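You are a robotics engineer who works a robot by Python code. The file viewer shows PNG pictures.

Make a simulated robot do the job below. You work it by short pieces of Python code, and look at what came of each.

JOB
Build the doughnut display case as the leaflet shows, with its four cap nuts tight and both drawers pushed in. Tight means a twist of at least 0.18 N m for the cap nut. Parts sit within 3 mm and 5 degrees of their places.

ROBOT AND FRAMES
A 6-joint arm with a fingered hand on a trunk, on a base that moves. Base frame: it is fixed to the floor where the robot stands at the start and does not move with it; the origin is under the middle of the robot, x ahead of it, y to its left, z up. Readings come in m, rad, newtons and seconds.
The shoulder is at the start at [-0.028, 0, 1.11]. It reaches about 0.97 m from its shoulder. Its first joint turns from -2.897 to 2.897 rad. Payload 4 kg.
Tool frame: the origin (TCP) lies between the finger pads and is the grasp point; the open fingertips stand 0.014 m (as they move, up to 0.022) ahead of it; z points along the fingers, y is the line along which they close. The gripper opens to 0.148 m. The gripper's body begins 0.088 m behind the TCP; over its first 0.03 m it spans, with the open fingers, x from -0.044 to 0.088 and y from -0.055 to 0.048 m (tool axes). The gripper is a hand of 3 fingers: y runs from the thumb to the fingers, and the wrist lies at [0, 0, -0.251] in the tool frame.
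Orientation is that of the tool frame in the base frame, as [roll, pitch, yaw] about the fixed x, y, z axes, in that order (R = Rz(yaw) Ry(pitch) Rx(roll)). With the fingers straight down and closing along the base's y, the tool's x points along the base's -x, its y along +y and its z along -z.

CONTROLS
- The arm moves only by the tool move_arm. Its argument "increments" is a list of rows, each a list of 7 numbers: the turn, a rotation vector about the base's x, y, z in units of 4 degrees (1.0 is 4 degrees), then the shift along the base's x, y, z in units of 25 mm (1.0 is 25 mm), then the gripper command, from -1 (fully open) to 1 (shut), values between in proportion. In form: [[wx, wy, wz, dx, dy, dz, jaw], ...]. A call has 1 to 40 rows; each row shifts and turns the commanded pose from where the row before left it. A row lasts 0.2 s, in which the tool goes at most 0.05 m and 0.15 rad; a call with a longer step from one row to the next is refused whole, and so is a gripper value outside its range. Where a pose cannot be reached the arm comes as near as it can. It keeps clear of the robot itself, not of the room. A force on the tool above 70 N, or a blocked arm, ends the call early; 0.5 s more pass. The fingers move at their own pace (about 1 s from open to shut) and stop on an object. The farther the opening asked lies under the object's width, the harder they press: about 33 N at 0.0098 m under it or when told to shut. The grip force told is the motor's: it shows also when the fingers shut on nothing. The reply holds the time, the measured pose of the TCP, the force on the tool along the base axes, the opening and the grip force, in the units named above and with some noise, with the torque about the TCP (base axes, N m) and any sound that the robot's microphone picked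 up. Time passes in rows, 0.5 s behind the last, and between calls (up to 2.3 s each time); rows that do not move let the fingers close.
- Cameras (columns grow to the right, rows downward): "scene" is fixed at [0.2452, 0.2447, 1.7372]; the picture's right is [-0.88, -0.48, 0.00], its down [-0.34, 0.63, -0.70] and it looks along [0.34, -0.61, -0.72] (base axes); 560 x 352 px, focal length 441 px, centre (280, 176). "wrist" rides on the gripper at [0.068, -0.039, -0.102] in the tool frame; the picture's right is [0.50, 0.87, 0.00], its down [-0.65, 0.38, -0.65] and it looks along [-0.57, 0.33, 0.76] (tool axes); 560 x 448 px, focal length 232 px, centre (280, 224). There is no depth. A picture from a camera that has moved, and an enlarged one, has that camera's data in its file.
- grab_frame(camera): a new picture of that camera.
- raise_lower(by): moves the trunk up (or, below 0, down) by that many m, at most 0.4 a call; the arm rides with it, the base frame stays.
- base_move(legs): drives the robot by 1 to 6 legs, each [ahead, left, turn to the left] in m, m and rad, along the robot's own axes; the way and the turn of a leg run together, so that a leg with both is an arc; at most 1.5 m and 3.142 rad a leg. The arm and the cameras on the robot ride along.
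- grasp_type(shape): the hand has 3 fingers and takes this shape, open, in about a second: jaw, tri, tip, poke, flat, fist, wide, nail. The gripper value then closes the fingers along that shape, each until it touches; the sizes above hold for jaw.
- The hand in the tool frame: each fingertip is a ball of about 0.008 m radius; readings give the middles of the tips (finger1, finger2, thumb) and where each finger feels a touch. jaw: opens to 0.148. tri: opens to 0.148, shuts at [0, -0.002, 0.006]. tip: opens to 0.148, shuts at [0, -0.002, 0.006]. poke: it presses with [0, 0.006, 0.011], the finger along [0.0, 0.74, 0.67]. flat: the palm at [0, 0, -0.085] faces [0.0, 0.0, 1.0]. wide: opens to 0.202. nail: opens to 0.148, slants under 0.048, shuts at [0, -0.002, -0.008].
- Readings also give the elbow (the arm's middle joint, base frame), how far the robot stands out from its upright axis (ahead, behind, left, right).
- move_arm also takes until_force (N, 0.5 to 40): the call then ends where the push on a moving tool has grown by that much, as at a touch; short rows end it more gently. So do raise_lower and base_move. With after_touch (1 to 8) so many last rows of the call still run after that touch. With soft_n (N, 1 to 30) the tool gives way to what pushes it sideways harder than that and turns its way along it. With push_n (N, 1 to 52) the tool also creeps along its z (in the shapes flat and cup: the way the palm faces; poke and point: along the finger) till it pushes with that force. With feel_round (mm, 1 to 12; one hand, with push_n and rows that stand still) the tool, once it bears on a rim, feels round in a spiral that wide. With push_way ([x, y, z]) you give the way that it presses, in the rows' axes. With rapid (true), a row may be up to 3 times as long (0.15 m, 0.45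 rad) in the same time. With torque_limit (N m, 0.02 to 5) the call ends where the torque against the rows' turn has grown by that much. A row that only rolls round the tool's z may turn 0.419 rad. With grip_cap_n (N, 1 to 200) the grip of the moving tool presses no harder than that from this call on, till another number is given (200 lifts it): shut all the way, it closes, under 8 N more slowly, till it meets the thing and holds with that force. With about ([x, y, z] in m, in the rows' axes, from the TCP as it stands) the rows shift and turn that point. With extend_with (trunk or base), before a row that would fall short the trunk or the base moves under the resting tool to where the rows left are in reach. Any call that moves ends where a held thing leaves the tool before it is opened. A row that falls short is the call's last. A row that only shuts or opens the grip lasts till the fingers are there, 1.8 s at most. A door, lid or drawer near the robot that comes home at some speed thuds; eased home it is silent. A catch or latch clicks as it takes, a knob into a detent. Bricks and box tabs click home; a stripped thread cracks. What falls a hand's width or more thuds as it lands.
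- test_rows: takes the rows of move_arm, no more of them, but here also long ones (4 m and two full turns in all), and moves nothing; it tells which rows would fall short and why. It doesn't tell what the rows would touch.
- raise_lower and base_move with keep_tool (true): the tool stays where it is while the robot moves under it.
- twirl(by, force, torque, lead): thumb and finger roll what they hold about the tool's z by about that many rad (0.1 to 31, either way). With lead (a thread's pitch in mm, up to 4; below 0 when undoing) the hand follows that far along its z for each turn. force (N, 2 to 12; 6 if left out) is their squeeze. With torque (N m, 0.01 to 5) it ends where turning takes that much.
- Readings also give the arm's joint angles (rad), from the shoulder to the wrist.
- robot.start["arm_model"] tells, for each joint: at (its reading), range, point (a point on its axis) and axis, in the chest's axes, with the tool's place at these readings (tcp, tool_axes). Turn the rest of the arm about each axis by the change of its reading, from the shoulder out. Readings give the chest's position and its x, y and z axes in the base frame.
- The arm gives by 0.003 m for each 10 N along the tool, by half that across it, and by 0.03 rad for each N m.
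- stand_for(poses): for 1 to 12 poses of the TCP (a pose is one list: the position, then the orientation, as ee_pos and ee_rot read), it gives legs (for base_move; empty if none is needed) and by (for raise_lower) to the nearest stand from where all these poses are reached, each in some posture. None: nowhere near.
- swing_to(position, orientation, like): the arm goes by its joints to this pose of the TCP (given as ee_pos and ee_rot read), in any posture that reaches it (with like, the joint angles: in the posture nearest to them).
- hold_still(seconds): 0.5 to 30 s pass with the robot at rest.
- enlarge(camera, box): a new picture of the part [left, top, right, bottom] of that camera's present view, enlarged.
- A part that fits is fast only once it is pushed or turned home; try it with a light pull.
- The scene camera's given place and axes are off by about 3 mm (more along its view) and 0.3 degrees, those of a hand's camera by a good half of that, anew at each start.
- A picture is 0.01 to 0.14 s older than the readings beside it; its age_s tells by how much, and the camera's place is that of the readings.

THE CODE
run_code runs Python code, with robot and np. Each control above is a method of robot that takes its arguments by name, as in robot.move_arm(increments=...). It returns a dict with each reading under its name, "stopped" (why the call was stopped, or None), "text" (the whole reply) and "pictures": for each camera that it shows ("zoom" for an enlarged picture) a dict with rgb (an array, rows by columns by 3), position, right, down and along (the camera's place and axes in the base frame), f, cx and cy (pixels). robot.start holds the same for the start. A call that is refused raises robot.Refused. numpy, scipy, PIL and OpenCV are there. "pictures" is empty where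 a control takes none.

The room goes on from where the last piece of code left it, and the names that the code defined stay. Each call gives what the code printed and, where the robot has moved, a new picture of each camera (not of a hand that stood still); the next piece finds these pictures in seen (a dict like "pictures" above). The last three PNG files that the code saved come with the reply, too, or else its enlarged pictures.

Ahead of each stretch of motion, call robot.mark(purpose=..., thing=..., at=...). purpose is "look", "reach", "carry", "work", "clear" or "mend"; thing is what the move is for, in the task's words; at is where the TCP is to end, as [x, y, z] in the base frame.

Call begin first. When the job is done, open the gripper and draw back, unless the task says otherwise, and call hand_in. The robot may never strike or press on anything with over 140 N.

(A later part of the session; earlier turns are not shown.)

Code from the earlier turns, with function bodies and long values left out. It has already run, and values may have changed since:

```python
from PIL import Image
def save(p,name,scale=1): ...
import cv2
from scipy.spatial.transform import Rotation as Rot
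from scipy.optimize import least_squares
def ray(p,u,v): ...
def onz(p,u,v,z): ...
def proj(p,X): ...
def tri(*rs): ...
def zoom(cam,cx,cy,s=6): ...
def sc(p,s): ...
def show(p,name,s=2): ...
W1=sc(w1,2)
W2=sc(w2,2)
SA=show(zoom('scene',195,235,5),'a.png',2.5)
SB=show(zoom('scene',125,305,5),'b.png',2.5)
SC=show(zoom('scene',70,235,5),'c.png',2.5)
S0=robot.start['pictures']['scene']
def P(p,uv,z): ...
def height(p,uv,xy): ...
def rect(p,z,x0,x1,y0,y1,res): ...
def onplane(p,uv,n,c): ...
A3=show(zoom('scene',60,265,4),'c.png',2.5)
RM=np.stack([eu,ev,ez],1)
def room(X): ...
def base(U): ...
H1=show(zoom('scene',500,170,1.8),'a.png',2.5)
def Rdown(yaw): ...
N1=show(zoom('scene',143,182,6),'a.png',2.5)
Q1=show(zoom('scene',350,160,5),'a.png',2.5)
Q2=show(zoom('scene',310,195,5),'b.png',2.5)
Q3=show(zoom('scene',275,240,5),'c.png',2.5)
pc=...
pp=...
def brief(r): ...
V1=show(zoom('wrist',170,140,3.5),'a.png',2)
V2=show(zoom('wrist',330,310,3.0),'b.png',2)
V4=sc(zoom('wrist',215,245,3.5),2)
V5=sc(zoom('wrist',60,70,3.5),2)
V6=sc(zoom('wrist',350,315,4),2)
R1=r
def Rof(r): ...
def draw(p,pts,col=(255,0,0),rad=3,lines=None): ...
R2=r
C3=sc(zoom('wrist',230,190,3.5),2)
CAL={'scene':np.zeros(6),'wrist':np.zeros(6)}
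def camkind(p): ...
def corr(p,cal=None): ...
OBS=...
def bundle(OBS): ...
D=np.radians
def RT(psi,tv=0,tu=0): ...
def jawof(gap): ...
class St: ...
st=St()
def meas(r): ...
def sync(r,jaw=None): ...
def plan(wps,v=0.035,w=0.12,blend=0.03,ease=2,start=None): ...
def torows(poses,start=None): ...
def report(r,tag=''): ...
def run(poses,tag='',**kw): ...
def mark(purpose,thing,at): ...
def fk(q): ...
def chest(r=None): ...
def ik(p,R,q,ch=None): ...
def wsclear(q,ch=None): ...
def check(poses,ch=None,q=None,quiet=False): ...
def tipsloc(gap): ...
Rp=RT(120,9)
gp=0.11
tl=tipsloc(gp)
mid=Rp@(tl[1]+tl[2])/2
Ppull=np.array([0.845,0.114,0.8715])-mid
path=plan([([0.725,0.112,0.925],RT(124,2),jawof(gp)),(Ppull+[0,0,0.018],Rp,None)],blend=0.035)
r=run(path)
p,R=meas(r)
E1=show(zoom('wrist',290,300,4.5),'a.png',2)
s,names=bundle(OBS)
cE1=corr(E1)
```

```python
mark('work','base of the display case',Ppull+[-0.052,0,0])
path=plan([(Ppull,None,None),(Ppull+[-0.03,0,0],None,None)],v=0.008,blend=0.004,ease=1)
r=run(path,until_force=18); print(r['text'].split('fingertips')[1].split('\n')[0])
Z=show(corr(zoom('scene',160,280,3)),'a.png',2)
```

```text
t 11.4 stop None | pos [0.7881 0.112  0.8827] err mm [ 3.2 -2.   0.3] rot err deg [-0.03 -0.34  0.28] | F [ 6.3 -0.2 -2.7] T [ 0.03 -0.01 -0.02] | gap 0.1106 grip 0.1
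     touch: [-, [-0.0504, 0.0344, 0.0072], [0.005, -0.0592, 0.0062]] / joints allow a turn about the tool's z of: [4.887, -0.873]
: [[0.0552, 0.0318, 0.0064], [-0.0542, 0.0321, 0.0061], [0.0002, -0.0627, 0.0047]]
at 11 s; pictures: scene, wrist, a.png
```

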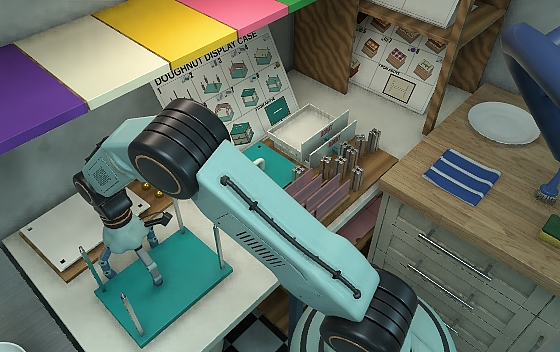

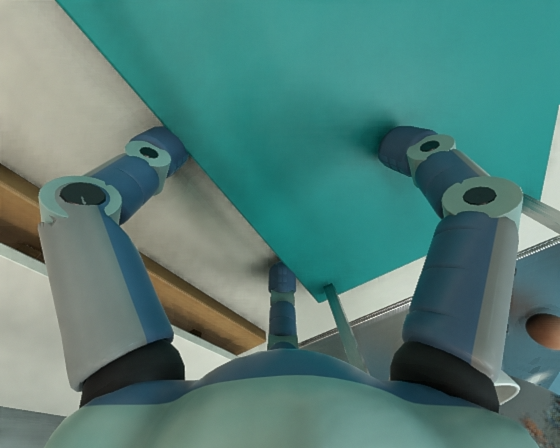

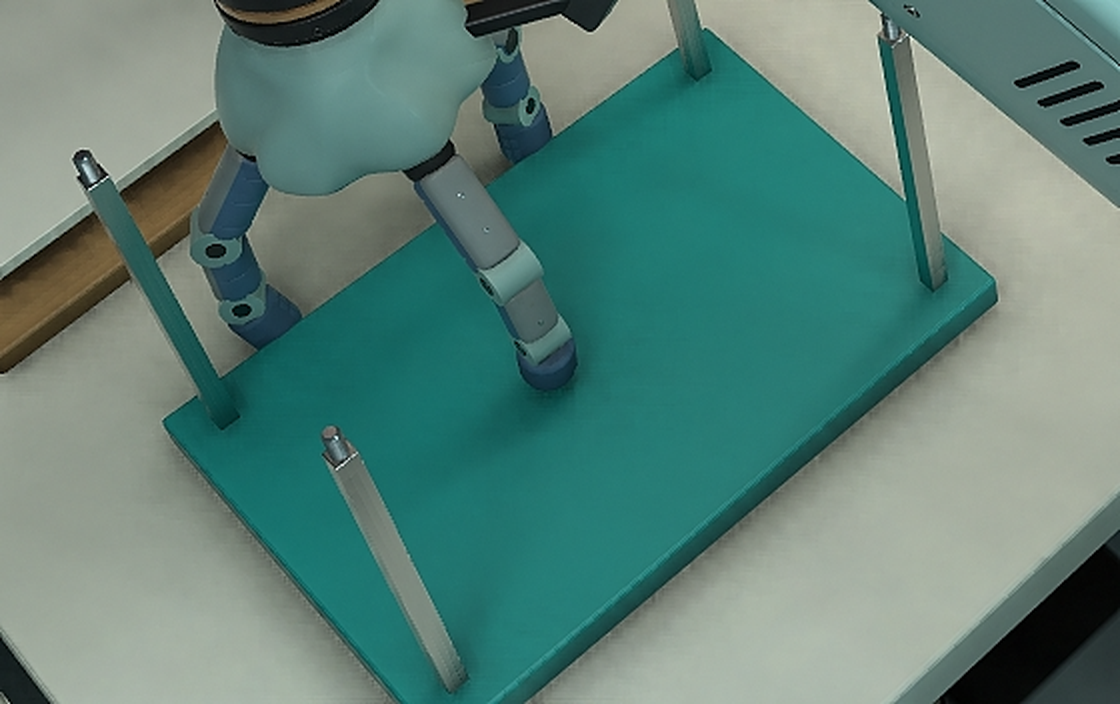

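```python
from scipy.ndimage import map_coordinates, gaussian_filter
# everything below in room axes
def rc(p):
    q=corr(p); return dict(rgb=q['rgb'],o=room(q['position']),R=RM.T@np.stack([q['right'],q['down'],q['along']],1),f=q['f'],cx=q['cx'],cy=q['cy'],kind=camkind(p) if not p.get('corr') else camkind({**p,**p['nom']}))
def pj(c,X):
    Y=(np.asarray(X,float)-c['o'])@c['R']; return np.stack([c['cx']+c['f']*Y[...,0]/Y[...,2],c['cy']+c['f']*Y[...,1]/Y[...,2]],-1)
def rr(c,u,v):
    d=c['R']@np.array([(u-c['cx'])/c['f'],(v-c['cy'])/c['f'],1]); return c['o'],d/np.linalg.norm(d)
def pz(c,uv,z):
    o,d=rr(c,*uv); return o+d*(z-o[2])/d[2]
def look(cam,X,s=6):
    c=rc(robot.grab_frame(camera=cam)['pictures'][cam]) if cam=='wrist' else rc(S0)
    uv=pj(c,X); return rc(zoom(cam,uv[0],uv[1],s))
def boxedges(c,h,which='tbv'):
    c=np.array(c,float);h=np.array(h,float); S=np.array([[1,1],[1,-1],[-1,-1],[-1,1]]);E=[]
    for i in range(4):
        a,b=S[i]*h[:2],S[(i+1)%4]*h[:2]
        if 't' in which: E.append([c+[*a,h[2]],c+[*b,h[2]]])
        if 'b' in which: E.append([c+[*a,-h[2]],c+[*b,-h[2]]])
        if 'v' in which: E.append([c+[*a,-h[2]],c+[*a,h[2]]])
    return E
def mkmodel(edges,boxes,step=0.003,trim=0.0008):
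    pts=[];tan=[]
    for a,b in edges:
        a=np.array(a,float);b=np.array(b,float);L=np.linalg.norm(b-a);t=(b-a)/L
        n=max(2,int(L/step))
        for s in np.linspace(min(trim,L/3),L-min(trim,L/3),n): pts.append(a+t*s);tan.append(t)
    return dict(pts=np.array(pts),tan=np.array(tan),boxes=[(np.array(c,float),np.array(h,float)) for c,h in boxes],edges=np.array(edges,float))
def hidden(o,X,objs,eps=0.00015):
    hid=np.zeros(len(X),bool)
    for m,p,R in objs:
        ol=(o-p)@R; Xl=(X-p)@R; d=ol-Xl; d=np.where(np.abs(d)<1e-12,1e-12,d)
        for c,h in m['boxes']:
            t1=(c-h+eps-Xl)/d; t2=(c+h-eps-Xl)/d
            tn=np.minimum(t1,t2).max(1); tf=np.maximum(t1,t2).min(1); hid|=(tn<tf)&(tf>0)&(tn<1)
    return hid
def handcaps(r=None):
    r=r or st.r; p,R=meas(r); caps=[]
    for f in r['fingertips']:
        f=np.array(f); e=np.r_[f[:2]/np.linalg.norm(f[:2]),0]; b=e*0.036+[0,0,-0.085]
        d=f-b; L=np.linalg.norm(d); l1,l2=0.057,0.049
        a=(l1*l1-l2*l2+L*L)/(2*L); hh=np.sqrt(max(l1*l1-a*a,0)); n=np.cross(np.cross(d,e),d); n/=np.linalg.norm(n)
        k=b+d/L*a+n*hh; caps+=[(b,k,0.0135),(k,f,0.0135)]
    caps+=[(np.array([0,0,-0.115]),np.array([0,0,-0.25]),0.047)]
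    caps=[(p+R@a,p+R@b,x) for a,b,x in caps]
    c,C=chest(r); _,_,pts,_=fk(r['joint angles']); pts=pts@C.T+c
    arm=[(pts[5],pts[4],0.055),(pts[4],pts[3],0.075),(pts[3],pts[1],0.07),(p+R@[0.03,-0.017,-0.125],p+R@[0.072,-0.041,-0.112],0.02)]
    return caps,arm
def capshid(o,X,caps):
    hid=np.zeros(len(X),bool); d=o-X; L=np.linalg.norm(d,axis=1); d=d/L[:,None]
    for a,b,x in caps:
        for s in np.linspace(0,1,int(np.linalg.norm(b-a)/x*2)+2):
            w=a+(b-a)*s-X; t=np.clip((w*d).sum(1),0,L); hid|=(np.linalg.norm(w-d*t[:,None],axis=1)<x)&(t>0.003)
    return hid
def grad(c):
    if 'gx' not in c:
        im=np.sqrt(c['rgb'].astype(np.float32)+10)*16
        c['gx']=np.stack([gaussian_filter(im[...,k],0.9,order=(0,1)) for k in range(3)]); c['gy']=np.stack([gaussian_filter(im[...,k],0.9,order=(1,0)) for k in range(3)])
def gn(c,uv,n):
    co=[uv[...,1]-.5,uv[...,0]-.5]
    g=np.stack([map_coordinates(c['gx'][k],co,order=1,mode='constant')*n[...,0]+map_coordinates(c['gy'][k],co,order=1,mode='constant')*n[...,1] for k in range(3)])
    return np.sqrt((g**2).mean(0))
def samples(c,m,p,R,others,hand):
    X=m['pts']@R.T+p; Y=(X-c['o'])@c['R']; uv=pj(c,X); H,W=c['rgb'].shape[:2]
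    ok=(Y[:,2]>0.02)&(uv[:,0]>4)&(uv[:,0]<W-4)&(uv[:,1]>4)&(uv[:,1]<H-4)&~hidden(c['o'],X,[(m,p,R)]+list(others))
    if hand is not None:
        caps,arm=hand; ok&=~capshid(c['o'],X,caps[:-1] if c['kind']=='wrist' else caps+arm)
        if c['kind']=='wrist': ok&=(Y[:,1]/Y[:,2]<0.52)
    idx=np.where(ok)[0]; t=pj(c,X[idx]+m['tan'][idx]@R.T*1e-4)-uv[idx]; t/=np.linalg.norm(t,axis=1,keepdims=True)+1e-12
    return idx,uv[idx],np.stack([-t[:,1],t[:,0]],1),Y[idx,2]
def fit(cams,m,p,R,dof='xyc',others=(),hand='now',search=(0.003,0.002,0.001,0.0006,0.0005),grid=0,prior=(0.004,D(4)),thr=2.5,pivot=None,verbose=True):
    if hand=='now': hand=handcaps()
    ax=['xyzabc'.index(k) for k in dof]; p0=np.array(p,float);R0=R.copy(); pv=np.zeros(3) if pivot is None else R0@np.array(pivot)
    def pose(x):
        f=np.zeros(6);f[ax]=x; dR=Rot.from_rotvec(f[3:]).as_matrix(); return p0+f[:3]+pv-dR@pv,dR@R0
    x=np.zeros(len(ax))
    for c in cams: grad(c)
    if grid:
        S=[samples(c,m,p0,R0,others,c.get('hand',hand)) for c in cams]; best=(-1,None)
        g=np.arange(-grid,grid+1e-9,0.0005)
        for dx in g:
            for dy in g:
                sc_=0
                for c,(idx,uv,n,z) in zip(cams,S):
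                    if len(idx): sc_+=np.minimum(gn(c,pj(c,m['pts'][idx]@R0.T+p0+[dx,dy,0]),n),10).sum()
                if sc_>best[0]: best=(sc_,(dx,dy))
        x[0],x[1]=best[1]; search=[s for s in search if s<=0.001]
    for sr in search:
        p,R=pose(x); M=[]
        for c in cams:
            idx,uv,n,z=samples(c,m,p,R,others,c.get('hand',hand))
            if len(idx)==0: continue
            k=np.maximum(sr*c['f']/z,2.0); ts=np.linspace(-1,1,41); off=k[:,None]*ts
            G=gn(c,uv[:,None]+n[:,None]*off[...,None],np.repeat(n[:,None],41,1))
            loc=np.zeros_like(G,bool); loc[:,1:-1]=(G[:,1:-1]>=G[:,:-2])&(G[:,1:-1]>=G[:,2:])
            Sc=np.where(loc&(G>thr),np.minimum(G,20)*np.exp(-ts**2*1.0),0); j=Sc.argmax(1); good=Sc.max(1)>0; I=np.arange(len(j)); j=np.clip(j,1,39)
            den=G[I,j-1]-2*G[I,j]+G[I,j+1]; sub=np.where(den<-1e-9,0.5*(G[I,j-1]-G[I,j+1])/np.minimum(den,-1e-9),0)
            o=off[I,j]+sub*k/20; M.append((c,idx[good],(uv+n*o[:,None])[good],n[good],(z/c['f'])[good],len(idx)))
        def f(x):
            p,R=pose(x); res=[((pj(c,m['pts'][i]@R.T+p)-t)*n).sum(1)*s/0.00015 for c,i,t,n,s,_ in M]
            return np.concatenate(res+[x/np.array([prior[0] if a<3 else prior[1] for a in ax])])
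        s=least_squares(f,x,loss='cauchy' if sr<0.0015 else 'soft_l1',x_scale=[0.001 if a<3 else 0.01 for a in ax]); x=s.x
    p,R=pose(x); res=s.fun[:-len(ax)]*0.15
    if verbose: print('fit p',p,'rot',np.round(np.degrees(Rot.from_matrix(R).as_rotvec()),2),'moved',np.round((p-p0)*1000,1),'| n',[(len(a[1]),a[5]) for a in M],'med mm',round(float(np.median(np.abs(res))),3),'inl',round(float((np.abs(res)<0.3).mean()),2))
    return p,R
def overlay(c,objs,s=1.5,hand='now',others=()):
    if hand=='now': hand=c.get('hand',handcaps())
    im=cv2.resize(c['rgb'].astype(np.uint8),None,fx=s,fy=s,interpolation=cv2.INTER_CUBIC)
    for k,(m,p,R) in enumerate(objs):
        idx,uv,n,z=samples(c,m,p,R,[o for o in objs if o[0] is not m or o[1] is not p]+list(others),hand)
        for u in uv*s: cv2.circle(im,(int(round((u[0]-.5)*16)),int(round((u[1]-.5)*16))),14,[(255,0,0),(255,255,0),(255,0,255)][k%3],-1,cv2.LINE_AA,4)
    return im
def tile(ims,name='a.png',cols=2):
    rows=[ims[i:i+cols] for i in range(0,len(ims),cols)]; W=max(sum(i.shape[1] for i in r_) for r_ in rows); out=[]
    for r_ in rows:
        H=max(i.shape[0] for i in r_); a=np.zeros((H,W,3),np.uint8); x=0
        for i in r_: a[:i.shape[0],x:x+i.shape[1]]=i; x+=i.shape[1]
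        out.append(a)
    Image.fromarray(np.vstack(out)).save(name)
def Rz(a): return Rot.from_euler('z',a).as_matrix()
RODS={'FR':(0.072,-0.108),'FL':(0.072,0.108),'NR':(-0.072,-0.108),'NL':(-0.072,0.108)}
RH=0.1505
ed=[];bx=[([0,0,-0.0075],[0.0878,0.1238,0.0073])]
for x,y in RODS.values():
    ed+=boxedges([x,y,RH/2],[0.00375,0.00375,RH/2]); bx+=[([x,y,RH/2],[0.00375,0.00375,RH/2]),([x,y,RH+0.006],[0.0025,0.0025,0.006])]
MBASE=mkmodel(ed,bx,step=0.003)
# first: the base where it stood at the start
cs=[rc(SA),rc(SB),rc(SC),rc(N1),rc(V6),rc(C3),rc(E1)]
B0=fit(cs,MBASE,[0.741,0.096,0.875],np.eye(3),dof='xyzc',hand=None)
cs=[look('scene',B0[0]+[x-0.022,y,0.075],4) for x,y in RODS.values()]
cZ=rc(Z); g=(pz(cZ,(82,157),1.037)+pz(cZ,(331,433),1.037))/2-[0,0.108,0]; g[2]=B0[0][2]
B=fit(cs,MBASE,g,B0[1],dof='xyc')
print('moved',B[0]-B0[0])
tile([overlay(c,[(MBASE,*B)],1.2) for c in cs])
```

```text
fit p [0.7402 0.097  0.8751] rot [ 0.    0.   -0.23] moved [-0.8  1.   0.1] | n [(263, 271), (73, 233), (46, 92), (77, 86), (368, 600), (225, 266), (34, 57)] med mm 0.171 inl 0.76
fit p [0.7239 0.0954 0.8751] rot [0.   0.   0.11] moved [ 3.  -0.1  0. ] | n [(79, 81), (203, 243), (126, 127), (236, 268)] med mm 0.186 inl 0.72
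moved [-0.0163 -0.0016  0.    ]
at 11 s; pictures: a.png
```

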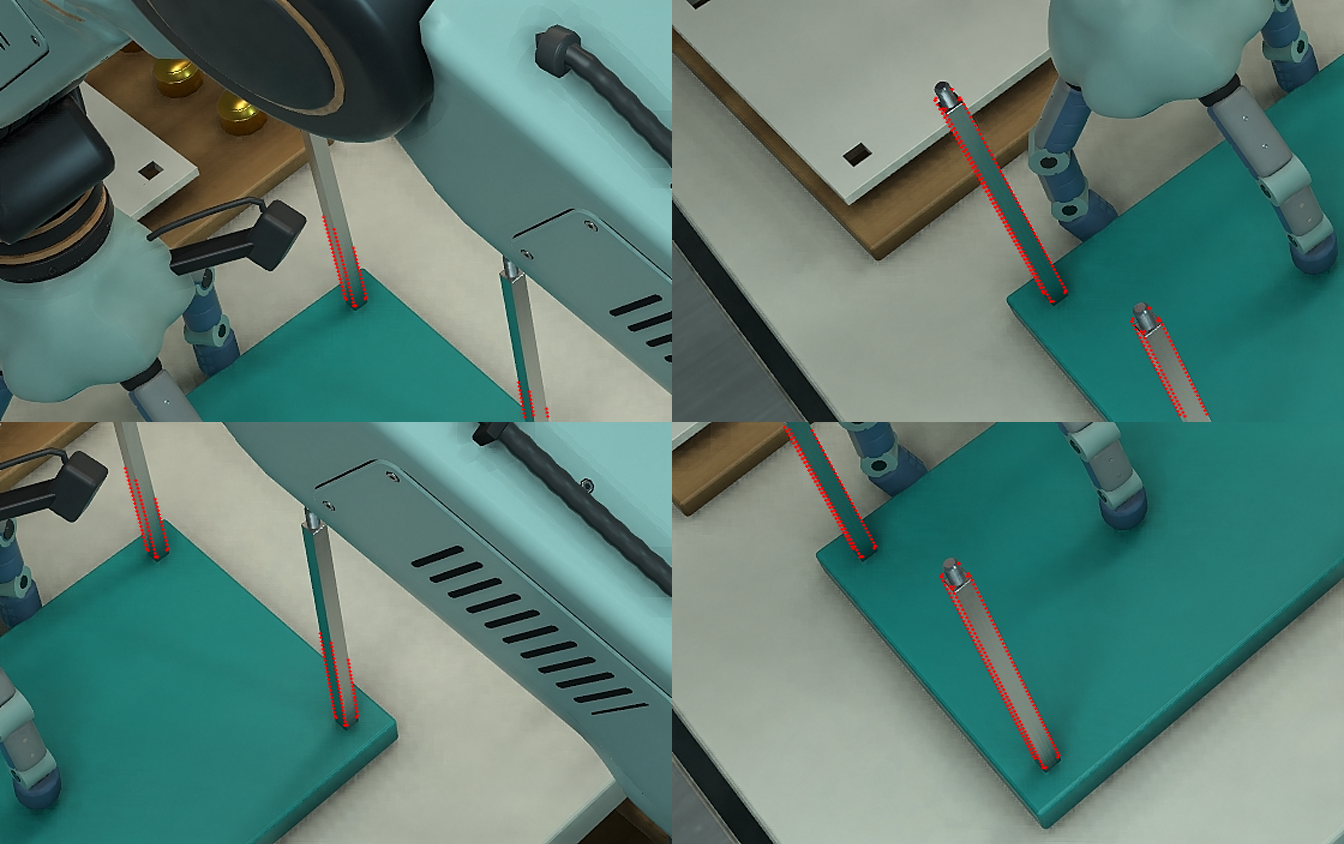

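```python
def mkbase(w=0.0075,H=0.1505,hx=0.088,hy=0.124):
    ed=[];bx=[([0,0,-0.0075],[hx-0.0008,hy-0.0008,0.0073])]
    for x,y in RODS.values():
        ed+=boxedges([x,y,H/2],[w/2,w/2,H/2]); bx+=[([x,y,H/2],[w/2,w/2,H/2]),([x,y,H+0.006],[0.0025,0.0025,0.006])]
    return mkmodel(ed,bx,step=0.003)
cs0=[rc(SA),rc(SB),rc(SC),rc(N1),rc(V6),rc(C3),rc(E1)]
for w in (0.007,0.0075,0.008,0.0085):
    print(w); fit(cs0,mkbase(w),[0.741,0.096,0.875],np.eye(3),dof='xyzc',hand=None)
im=[]
for c in (cs0[0],cs0[1],cs0[5],cs0[6]):
    im.append(overlay(c,[(MBASE,*B0)],0.7,hand=None))
tile(im)
```

```text
0.007
fit p [0.7401 0.0964 0.8751] rot [ 0.    0.   -0.18] moved [-0.9  0.4  0.1] | n [(205, 271), (169, 233), (71, 93), (66, 88), (239, 602), (143, 266), (29, 57)] med mm 0.199 inl 0.68
0.0075
fit p [0.7402 0.097  0.8751] rot [ 0.    0.   -0.23] moved [-0.8  1.   0.1] | n [(263, 271), (73, 233), (46, 92), (77, 86), (368, 600), (225, 266), (34, 57)] med mm 0.171 inl 0.76
0.008
fit p [0.7403 0.0968 0.8753] rot [ 0.    0.   -0.19] moved [-0.7  0.8  0.3] | n [(258, 271), (87, 234), (57, 92), (81, 87), (380, 600), (232, 266), (52, 56)] med mm 0.212 inl 0.71
0.0085
fit p [0.7402 0.0963 0.8756] rot [ 0.    0.   -0.15] moved [-0.8  0.3  0.6] | n [(203, 271), (119, 233), (70, 93), (62, 87), (275, 600), (134, 267), (36, 55)] med mm 0.19 inl 0.71
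at 11 s; pictures: a.png
```

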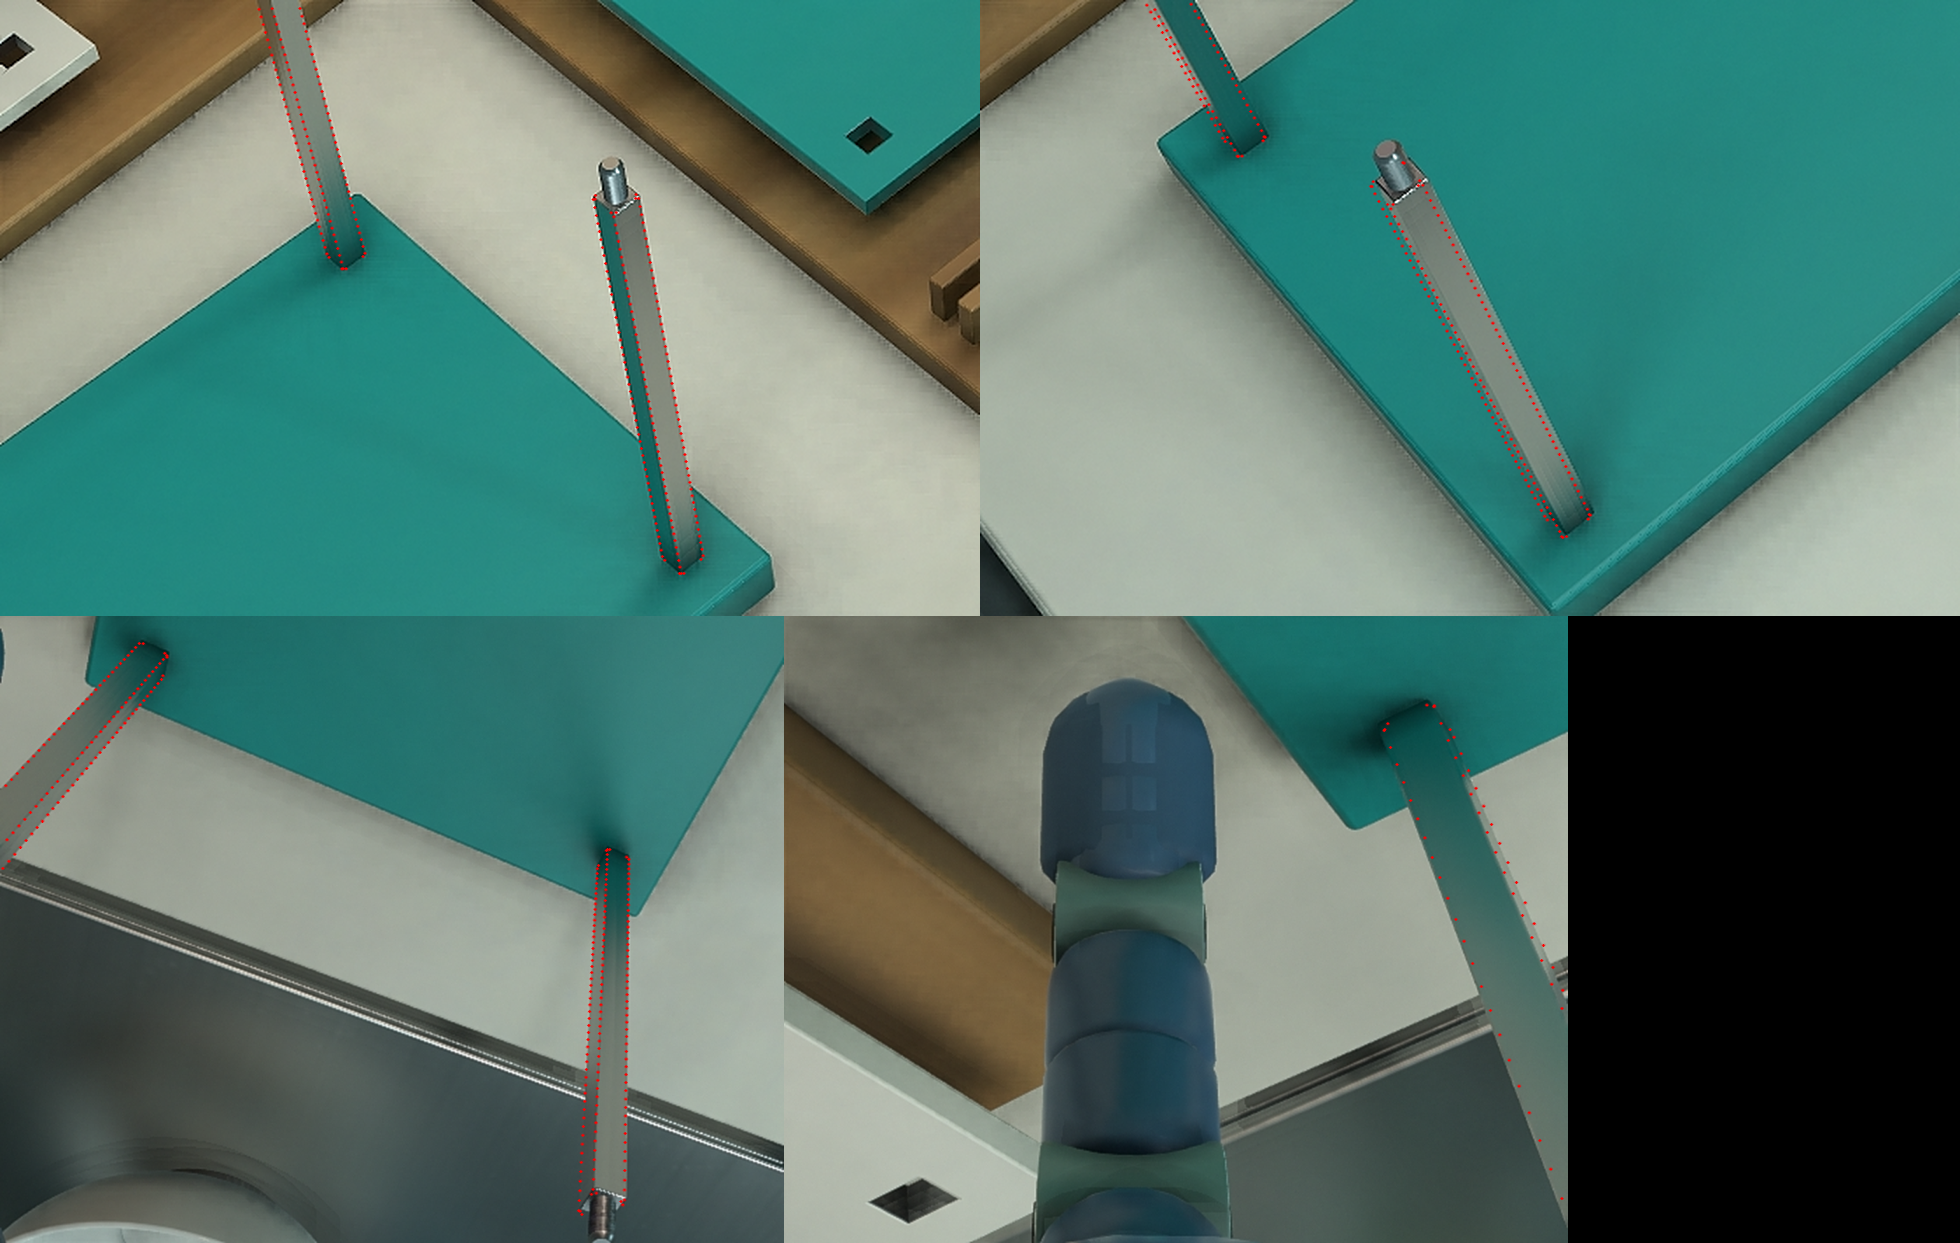

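```python
import time
def baseedges(d):
    sx,sy,w,H=d; ed=[];bx=[([0,0,-0.0075],[sx+0.015,sy+0.015,0.0073])]
    for a,b in ((1,-1),(1,1),(-1,-1),(-1,1)):
        x,y=a*sx,b*sy
        ed+=boxedges([x,y,H/2],[w/2,w/2,H/2]); bx+=[([x,y,H/2],[w/2,w/2,H/2]),([x,y,H+0.006],[0.0025,0.0025,0.006])]
    return ed,bx
def postedges(d):
    a,g,gd,h,H=d  # half width, half groove, groove bottom, half hole, height; origin at top centre
    prof=[]
    for k in range(4):
        Rk=Rz(k*np.pi/2)[:2,:2]
        prof+=[Rk@q for q in np.array([[a,-a],[a,-g],[gd,-g],[gd,g],[a,g]])]
    ed=[];bx=[]
    for i,q in enumerate(prof):
        q2=prof[(i+1)%len(prof)]; ed.append([[*q,0],[*q2,0]])
        if i%5 in (0,4): ed.append([[*q,-H],[*q2,-H]])
        if i%5 in (0,1,4): ed.append([[*q,0],[*q,-H]])
    ed+=boxedges([0,0,0],[h,h,0],'t')
    for sx in (1,-1):
        for sy in (1,-1): bx.append(([sx*(a+g)/2,sy*(a+g)/2,-H/2],[(a-g)/2,(a-g)/2,H/2]))
    bx.append(([0,0,-H/2],[gd,gd,H/2]))
    return ed,bx
def plateedges(d):
    hx,hy,t,sx,sy,h=d  # origin top centre
    ed=boxedges([0,0,-t/2],[hx,hy,t/2],'tb')
    for a,b in ((1,-1),(1,1),(-1,-1),(-1,1)): ed+=boxedges([a*sx,b*sy,0],[h,h,0],'t')
    return ed,[([0,0,-t/2],[hx,hy,t/2])]
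def pmodel(fn,d,d0=None,step=0.003,trim=0.0008):
    ed,bx=fn(d); ed=np.array(ed,float); e0=np.array(fn(d if d0 is None else d0)[0],float)
    L=np.linalg.norm(e0[:,1]-e0[:,0],axis=1); n=np.maximum(2,(L/np.where(L<0.012,step/2,step)).astype(int)); I=np.repeat(np.arange(len(ed)),n)
    T=np.concatenate([np.linspace(min(trim/l,1/3),1-min(trim/l,1/3),k) for l,k in zip(L,n)])
    dd=ed[:,1]-ed[:,0]
    return dict(pts=ed[I,0]+dd[I]*T[:,None],tan=(dd/np.linalg.norm(dd,axis=1,keepdims=True))[I],boxes=[(np.array(c,float),np.array(h,float)) for c,h in bx],edges=ed)
def match(c,m,p,R,others,hand,sr,thr=2.5):
    grad(c); idx,uv,n,z=samples(c,m,p,R,others,hand)
    if len(idx)==0: return None
    k=np.maximum(sr*c['f']/z,2.0); ts=np.linspace(-1,1,41); off=k[:,None]*ts
    G=gn(c,uv[:,None]+n[:,None]*off[...,None],np.repeat(n[:,None],41,1))
    loc=np.zeros_like(G,bool); loc[:,1:-1]=(G[:,1:-1]>=G[:,:-2])&(G[:,1:-1]>=G[:,2:])
    Sc=np.where(loc&(G>thr),np.minimum(G,20)*np.exp(-ts**2),0); j=np.clip(Sc.argmax(1),1,39); good=Sc.max(1)>0; I=np.arange(len(j))
    den=G[I,j-1]-2*G[I,j]+G[I,j+1]; sub=np.where(den<-1e-9,0.5*(G[I,j-1]-G[I,j+1])/np.minimum(den,-1e-9),0)
    o=off[I,j]+sub*k/20
    return idx[good],(uv+n*o[:,None])[good],n[good],(z/c['f'])[good]
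def half(p):  # undo display scaling
    s=p['rgb'].shape[1]/560; q=dict(p); q['rgb']=cv2.resize(p['rgb'],None,fx=1/s,fy=1/s,interpolation=cv2.INTER_AREA)
    for k in ('f','cx','cy'): q[k]=p[k]/s
    return q
h0=handcaps(robot.start);h1=handcaps(R1);h2=handcaps(R2)
views=[(half(p),None,0) for p in (SA,SB,SC,N1,Q1,Q2,A3)]+[(half(p),h0,1) for p in (W1,W2)]+[(half(p),h1,2) for p in (V1,V2,V4,V5,V6)]+[(half(C3),h2,3),(half(E1),None,4)]
# initial post poses
PT={}
for k,(p,cs_) in pc.items():
    X=np.array([room(P(corr(p),c,0.9393)) for c in cs_]); e=np.roll(X,-1,0)-X; PT[k]=(X.mean(0),np.angle(np.exp(4j*np.arctan2(e[:,1],e[:,0])).mean())/4)
hs=np.array([[0.9144,0.2306],[1.0711,0.0253],[0.928,0.016]]); dv=hs[0]-hs[2]
x0=dict(cs=CAL['scene'].copy(),cw=CAL['wrist'].copy(),pn=np.zeros(24),bd=np.array([0.0717,0.1075,0.0075,0.1505]),pd=np.array([0.0118,0.003,0.0075,0.0044,0.070]),
        sd=np.array([0.0885,0.1243,0.005,0.0717,0.1075,0.0047]),base=np.array([0.7405,0.0965,0.875,0]),shelf=np.array([*(hs[0]+hs[1])/2,0.893,np.arctan2(dv[1],dv[0])-np.pi/2]))
for k in PT: x0['P'+k]=np.array([*PT[k][0],PT[k][1]])
keys=list(x0); sz=np.cumsum([0]+[len(x0[k]) for k in keys]); X0=np.concatenate([x0[k] for k in keys])
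def unpack(x): return {k:x[sz[i]:sz[i+1]] for i,k in enumerate(keys)}
def build(x):
    d=unpack(x); mp=pmodel(postedges,d['pd'],x0['pd'])
    ob=[(pmodel(baseedges,d['bd'],x0['bd'],0.005),d['base'][:3],Rz(d['base'][3])),(pmodel(plateedges,d['sd'],x0['sd'],0.005),d['shelf'][:3],Rz(d['shelf'][3]))]+[(mp,d['P'+k][:3],Rz(d['P'+k][3])) for k in PT]
    cams=[]
    for p,h,g in views:
        q=corr(p,{'scene':d['cs'],'wrist':d['cw']+(d['pn'][6*g-6:6*g] if g else 0)})
        cams.append(dict(rgb=p['rgb'],o=room(q['position']),R=RM.T@np.stack([q['right'],q['down'],q['along']],1),f=q['f'],cx=q['cx'],cy=q['cy'],kind='wrist' if g else 'scene'))
    return d,ob,cams
x=X0.copy(); t0=time.time()
for sr in (0.0012,0.0008,0.0006):
    d,ob,cams=build(x); M=[]
    for ci,c in enumerate(cams):
        for oi,o in enumerate(ob):
            mm=match(c,*o,[q for q in ob if q is not o],views[ci][1],sr,4)
            if mm is not None and len(mm[0])>5: M.append((ci,oi,*mm))
    def f(x):
        d,ob,cams=build(x)
        res=[((pj(cams[ci],ob[oi][0]['pts'][i]@ob[oi][2].T+ob[oi][1])-t)*n).sum(1)/0.5 for ci,oi,i,t,n,s_ in M]
        pr=[d['cs'][:3]/0.003,d['cs'][3:]/0.005,d['cw'][:3]/0.0016,d['cw'][3:]/0.003,(d['pn'].reshape(4,6)/[.0004,.0004,.0004,.001,.001,.001]).ravel(),(x-X0)[36:]/0.01]
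        r_=np.concatenate(res); r_=np.sign(r_)*np.sqrt(2*np.log1p(r_**2/2))*0.4
        return np.concatenate([r_]+pr)
    s=least_squares(f,x,x_scale=0.001,max_nfev=6); x=s.x; print(sr,len(s.fun),np.sqrt(np.mean(s.fun**2)),round(time.time()-t0))
d=unpack(x)
for k in keys: print(k,np.round(d[k]*1000,2))
```

```text
0.0012 5685 0.3539534278782552 10
0.0008 5716 0.31641918174873734 20
0.0006 5655 0.30448342387319555 31
cs [-0.62  1.07  1.05  4.98  3.53  3.88]
cw [ 0.17 -0.76 -0.32 -0.92  0.2  -0.11]
pn [-0.02  0.05  0.03 -0.1  -0.05 -0.14 -0.1   0.07 -0.09 -0.36 -0.54  0.04 -0.07  0.05 -0.22 -0.1   0.26  0.23  0.19 -0.22  0.26  0.47  0.35 -0.14]
bd [ 71.8  107.68   7.8  150.52]
pd [11.91  2.65  7.34  4.59 69.33]
sd [ 88.94 124.73   5.54  71.66 107.66   4.78]
base [740.18  96.19 874.83  -2.91]
shelf [992.24 127.84 892.43  64.07]
PA [ 582.34 -421.13  940.2    -7.14]
PB [ 637.07 -420.94  940.43    0.38]
PC [ 667.48 -396.34  940.41  311.98]
PD [ 637.09 -472.76  940.33    0.15]
PE [ 666.45 -477.06  940.69 -330.93]
PF [ 652.35 -529.5   940.52  787.35]
PG [ 637.04 -576.16  940.75   -3.7 ]
PH [ 693.84 -317.63  940.32   66.64]
at 11 s; pictures: none, as the robot has not moved
```

```python
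CAL['scene']=d['cs'].copy();CAL['wrist']=d['cw'].copy(); DIM={k:d[k].copy() for k in ('bd','pd','sd')}
SX,SY=DIM['bd'][:2]; RODS={'FR':(SX,-SY),'FL':(SX,SY),'NR':(-SX,-SY),'NL':(-SX,SY)}
def baseedges2(d):
    ed,bx=baseedges(d); hx,hy=0.0889-0.0004,0.1247-0.0004
    return ed,bx
MBASE=pmodel(baseedges,DIM['bd']); MPOST=pmodel(postedges,DIM['pd']); MSHELF=pmodel(plateedges,DIM['sd'])
B0=(d['base'][:3].copy(),Rz(d['base'][3])); SH=(d['shelf'][:3].copy(),Rz(d['shelf'][3]))
PT={k:(d['P'+k][:3].copy(),d['P'+k][3]) for k in PT}
def fitbase(g,wrist=True,others=(),grid=0,zs=(0.04,0.13),**kw):
    cs=[look('scene',g[0]+g[1]@[x,y,0.09],4.5) for x,y in RODS.values()]
    if wrist:
        c0=rc(robot.grab_frame(camera='wrist')['pictures']['wrist'])
        for x,y in RODS.values():
            for z in zs:
                X=g[0]+g[1]@[x,y,z]; Y=(X-c0['o'])@c0['R']
                if Y[2]>0.03 and abs(Y[0]/Y[2])<1.15 and -0.92<Y[1]/Y[2]<0.5: cs.append(look('wrist',X,3))
    return fit(cs,MBASE,*g,dof='xyc',others=others,grid=grid,**kw),cs
B,cs=fitbase((B0[0]+[-0.019,0,0],B0[1]),grid=0.003)
print('moved',B[0]-B0[0])
rest=0.046-(B0[0][0]-B[0][0])
mark('work','base of the display case',st.p+[-rest,0,0])
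r=run(plan([(st.p+[-rest,0,0],None,None)],v=0.006,ease=1),until_force=15)
B,cs=fitbase((B[0]+[-rest,0,0],B[1]),grid=0.003)
print('moved',B[0]-B0[0])
tile([overlay(c,[(MBASE,*B)],1.0) for c in cs[:6]],cols=3)
```

```text
fit p [0.7213 0.096  0.8748] rot [0.   0.   0.08] moved [ 0.1 -0.1  0. ] | n [(70, 73), (215, 225), (147, 149), (246, 258), (10, 57)] med mm 0.093 inl 0.89
moved [-0.0189 -0.0001  0.    ]
 t 13.2 stop None | pos [0.7613 0.1138 0.881 ] err mm [ 3.5 -0.2 -1.4] rot err deg [-0.15 -0.35  0.64] | F [ 6.9  0.7 -0.7] T [-0.01 -0.07  0.12] | gap 0.109 grip 0.1
     touch: [-, [-0.0476, 0.035, 0.007], [0.0047, -0.0604, 0.007]] / joints allow a turn about the tool's z of: [4.887, -0.873]
fit p [0.6924 0.0974 0.8748] rot [0.  0.  0.1] moved [-1.8  1.3  0. ] | n [(18, 85), (180, 216), (91, 173), (129, 291), (53, 56)] med mm 0.128 inl 0.85
moved [-0.0478  0.0012  0.    ]
at 13 s; pictures: scene, wrist, a.png
```

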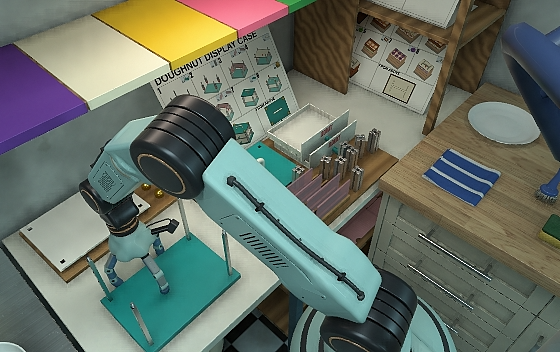

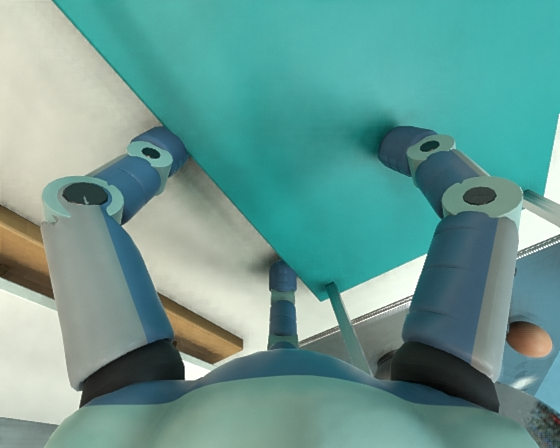

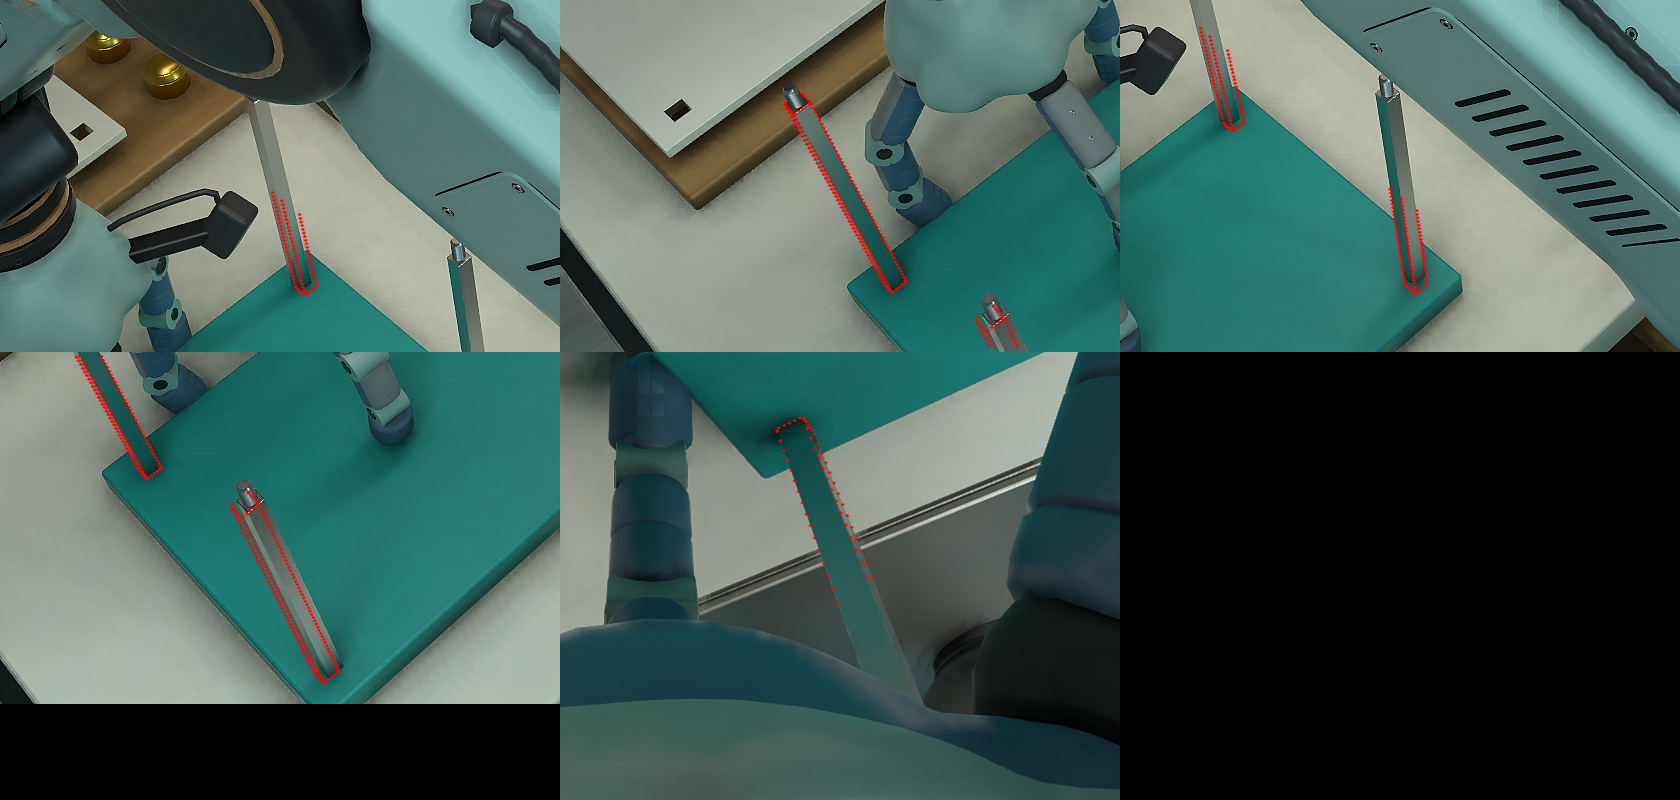

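```python
def coarse(cams,m,p,R,others=(),hand='now',rng=0.003,yaw=2.0,stepy=None,dz=(0,),step=0.0005):
    if hand=='now': hand=handcaps()
    S=[]
    for c in cams:
        grad(c); S.append(samples(c,m,p,R,others,c.get('hand',hand)))
    rad=np.linalg.norm(m['pts'][:,:2],axis=1).max(); stepy=stepy or np.degrees(step/rad)
    g=np.arange(-rng,rng+1e-9,step); DX=np.array([[a,b,z] for a in g for b in g for z in dz]); best=(-1,None,None)
    for ya in (np.arange(-yaw,yaw+1e-9,stepy) if yaw else [0]):
        Rn=Rz(D(ya))@R; tot=np.zeros(len(DX))
        for c,(idx,uv,n,z) in zip(cams,S):
            if len(idx)==0: continue
            k=slice(None,None,max(1,len(idx)//120)); X=m['pts'][idx[k]]@Rn.T+p
            tot+=np.minimum(gn(c,pj(c,X[None]+DX[:,None]),n[k][None]),9).sum(1)*len(idx)/len(X)
        j=tot.argmax()
        if tot[j]>best[0]: best=(tot[j],p+DX[j],Rn)
    return best[1],best[2]
def baseedges2(d):
    ed,bx=baseedges(d); hx,hy=0.0889-0.0006,0.1247-0.0006
    ed+=boxedges([0,0,-0.0006],[hx,hy,0],'t'); bx[0]=([0,0,-0.008],[hx-0.0003,hy-0.0003,0.007])
    return ed,bx
MBASE2=pmodel(baseedges2,DIM['bd'])
FINE=(0.0009,0.0006,0.0005)
g=coarse(cs,MBASE2,*B,rng=0.004,yaw=2)
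B=fit(cs,MBASE,*g,search=FINE); print('moved',B[0]-B0[0])
tile([overlay(c,[(MBASE2,*B)],1.0) for c in cs[:4]],cols=2)
```

```text
fit p [0.6943 0.0961 0.8748] rot [0.   0.   1.16] moved [ 0.4 -0.3  0. ] | n [(82, 86), (210, 220), (163, 167), (281, 290), (52, 56)] med mm 0.098 inl 0.95
moved [-0.0459 -0.0001  0.    ]
at 13 s; pictures: a.png
```

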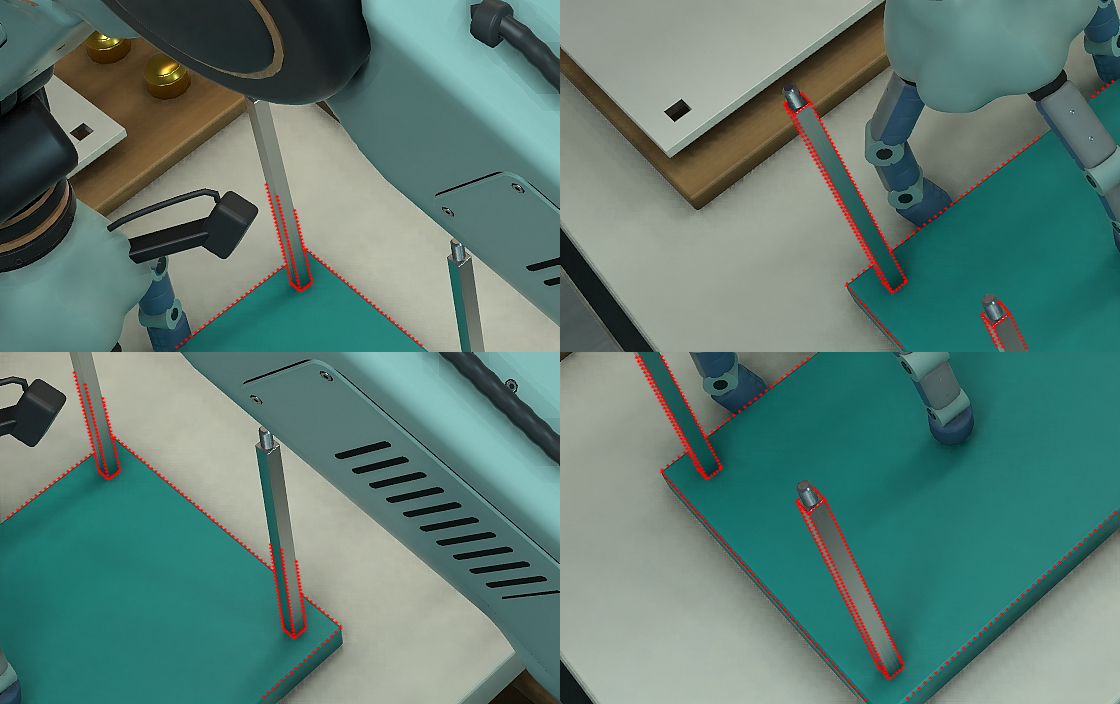

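```python
cQ1=rc(Q1);cQ2=rc(Q2);cQ3=rc(Q3);cH1=rc(H1)
ZT=0.860; ZBD=0.870
def hz(c,uv,xy):
    o,d=rr(c,*uv); t=((np.array(xy[:2])-o[:2])@d[:2])/(d[:2]@d[:2]); X=o+t*d; return X[2],X[:2]-xy[:2]
Xr=pz(cQ1,(756,157),ZBD); print('lower front right bottom',Xr,'top',hz(cH1,(486,219),Xr))
for z in (0.937,):
    print('lower top left',pz(cQ1,(203,378),z),'right',pz(cH1,(485,217),z))
X,e=tri(rr(cQ1,207,381),rr(rc(V1),553,884)); print('tri lower top left',X,e)
print('upper top left',pz(cQ1,(101,236),0.962),pz(cH1,(451,169),0.962),'bottom left',pz(cQ1,(92,461),0.895))
PN={}
for k,(a,b) in pp.items():
    A=pz(rc(a[0]),a[1],0.9395);Bq=pz(rc(b[0]),b[1],0.9395); dd=A-Bq; PN[k]=((A+Bq)/2,np.linalg.norm(dd),np.arctan2(dd[1],dd[0])-np.pi/2); print(k,PN[k][0],round(PN[k][1],4),round(np.degrees(PN[k][2]),2))
def sdbox(X,c,h,ya):
    Y=np.abs((X-np.array(c[:2]))@Rz(ya)[:2,:2])-h; return np.linalg.norm(np.maximum(Y,0),axis=-1)+np.minimum(Y.max(-1),0)
def postclear(k,psi,left,gap=0.040):
    c=PT[k][0]; a=D(psi); tcp=c[:2]+0.0027*np.array([np.cos(a),np.sin(a)]); best=9
    obs=[(PT[j][0],np.array([.012,.012]),PT[j][1],0.940) for j in left if j!=k]+[(v[0],np.array([.0015,v[1]/2]),v[2],0.940) for v in PN.values()]
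    obs+=[([0.704,-0.465],np.array([.003,.105]),0,0.938),([0.738,-0.465],np.array([.003,.105]),0,0.963)]
    for az in (60,-60,180):
        e=np.array([np.cos(a+D(az)),np.sin(a+D(az))])
        for s in np.linspace(0,0.045,10):
            X=tcp+e*(gap/2+0.008+s*0.62); z=0.932+s*0.78
            for oc,h,ya,top in obs: best=min(best,np.hypot(max(sdbox(X,oc,h,ya),0),max(z-top,0))-0.008)
    return best
left=list('ABCDEFGH')
for k in ['A','G','F','B','D','C','E','H']:
    ya=np.degrees(PT[k][1]); az=np.degrees(np.arctan2(PT[k][0][1]+0.02,PT[k][0][0]-0.3))
    print(k,'az',round(az),[(round(ya+q),round(1000*postclear(k,ya+q,left),1)) for q in (-180,-90,0,90)]); left.remove(k)
print(chest())
```

```text
lower front right bottom [ 0.7089 -0.5904  0.87  ] top (np.float64(0.9326929502093206), array([0.0005, 0.0003]))
lower top left [ 0.7096 -0.3821  0.937 ] right [ 0.7082 -0.5865  0.937 ]
tri lower top left [ 0.7086 -0.382   0.9375] [0.0004951368769533311, 0.0004951368769533268]
upper top left [ 0.7374 -0.3795  0.962 ] [ 0.7369 -0.5837  0.962 ] bottom left [ 0.7379 -0.3807  0.895 ]
L1 [ 0.6722 -0.2471  0.9395] 0.1978 -0.07
L2 [ 0.6405 -0.2474  0.9395] 0.1974 -0.07
S3r [ 0.6085 -0.3167  0.9395] 0.1262 -0.05
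S4r [ 0.5766 -0.3167  0.9395] 0.1261 -0.15
S3l [ 0.6084 -0.1772  0.9395] 0.1265 0.09
S4l [ 0.5766 -0.1773  0.9395] 0.1265 -0.04
A az -55 [(-180, np.float64(0.9)), (-90, np.float64(1.0)), (0, np.float64(2.1)), (90, np.float64(6.1))]
G az -59 [(-180, np.float64(16.5)), (-90, np.float64(0.2)), (0, np.float64(-4.7)), (90, np.float64(7.9))]
F az -55 [(-135, np.float64(5.5)), (-45, np.float64(4.1)), (45, np.float64(-0.2)), (135, np.float64(-2.7))]
B az -50 [(-180, np.float64(1.8)), (-90, np.float64(7.3)), (0, np.float64(-8.0)), (90, np.float64(-8.0))]
D az -53 [(-180, np.float64(-8.0)), (-90, np.float64(-6.6)), (0, np.float64(3.0)), (90, np.float64(-1.8))]
C az -46 [(-162, np.float64(-4.0)), (-72, np.float64(-6.2)), (18, np.float64(-2.1)), (108, np.float64(2.9))]
E az -51 [(-199, np.float64(-2.9)), (-109, np.float64(4.3)), (-19, np.float64(-1.5)), (71, np.float64(-6.2))]
H az -37 [(-176, np.float64(-8.0)), (-86, np.float64(-8.0)), (4, np.float64(-5.9)), (94, np.float64(-5.9))]
(array([ 0.2928, -0.0525,  1.116 ]), array([[ 0.0684, -0.9976,  0.0107],
       [ 0.9869,  0.0693,  0.1453],
       [-0.1457,  0.0006,  0.9893]]))
at 13 s; pictures: none, as the robot has not moved
```

```python
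def posttarget(k,psi):
    c,ya=PT[k]; psi=np.degrees(ya)+90*round((psi-np.degrees(ya))/90); R=RT(psi)
    return c+R[:,1]*0.0027+[0,0,-0.0025],R
pA,RA=posttarget('A',90)
path=plan([(st.p+[0.004,0,0.02],None,None),([0.735,0.11,0.96],RT(118,3),None),([0.67,0.07,1.085],RT(112),jawof(0.07)),([0.60,-0.10,1.085],RT(104),jawof(0.04)),(pA+[0,0.02,0.09],RA,None),(pA+[0,0,0.03],RA,None)],blend=[0.01,0.04,0.05,0.08,0.04],v=0.04)
check(path)
mark('reach','corner post',pA)
r=run(path); print(r['fingertips'])
cs=[look('wrist',PT['A'][0]+[0,0,-0.02],3),look('scene',PT['A'][0],6)]
oth=[(MPOST,PT[j][0],Rz(PT[j][1])) for j in PT if j!='A']
g=fit(cs[:1],MPOST,PT['A'][0],Rz(PT['A'][1]),dof='xyzc',others=oth)
tile([overlay(cs[0],[(MPOST,*g)],1.5),overlay(cs[1],[],1.5)])
```

```text
rows 22 ik err 0.0 wall shelf clear 0.06 q end [ 2.46  0.6   0.    1.83  0.13  0.83 -2.61] margin [0.4  1.41 0.   0.35 2.63 0.98 0.39]
 t 18.2 stop None | pos [ 0.5817 -0.4196  0.966 ] err mm [-0.6 -1.2 -1.7] rot err deg [ 0.15 -0.12  0.13] | F [0.9 0.5 0.3] T [ 0.02  0.01 -0.01] | gap 0.0398 grip 0.0
     joints allow a turn about the tool's z of: [5.585, -0.349]
[[0.0241, 0.0145, 0.0061], [-0.0239, 0.0135, 0.0067], [0.0002, -0.0276, 0.0051]]
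fit p [ 0.5827 -0.421   0.9389] rot [ 0.    0.   -0.15] moved [ 0.4  0.1 -1.3] | n [(243, 275)] med mm 0.093 inl 0.93
at 18 s; pictures: scene, wrist, a.png
```

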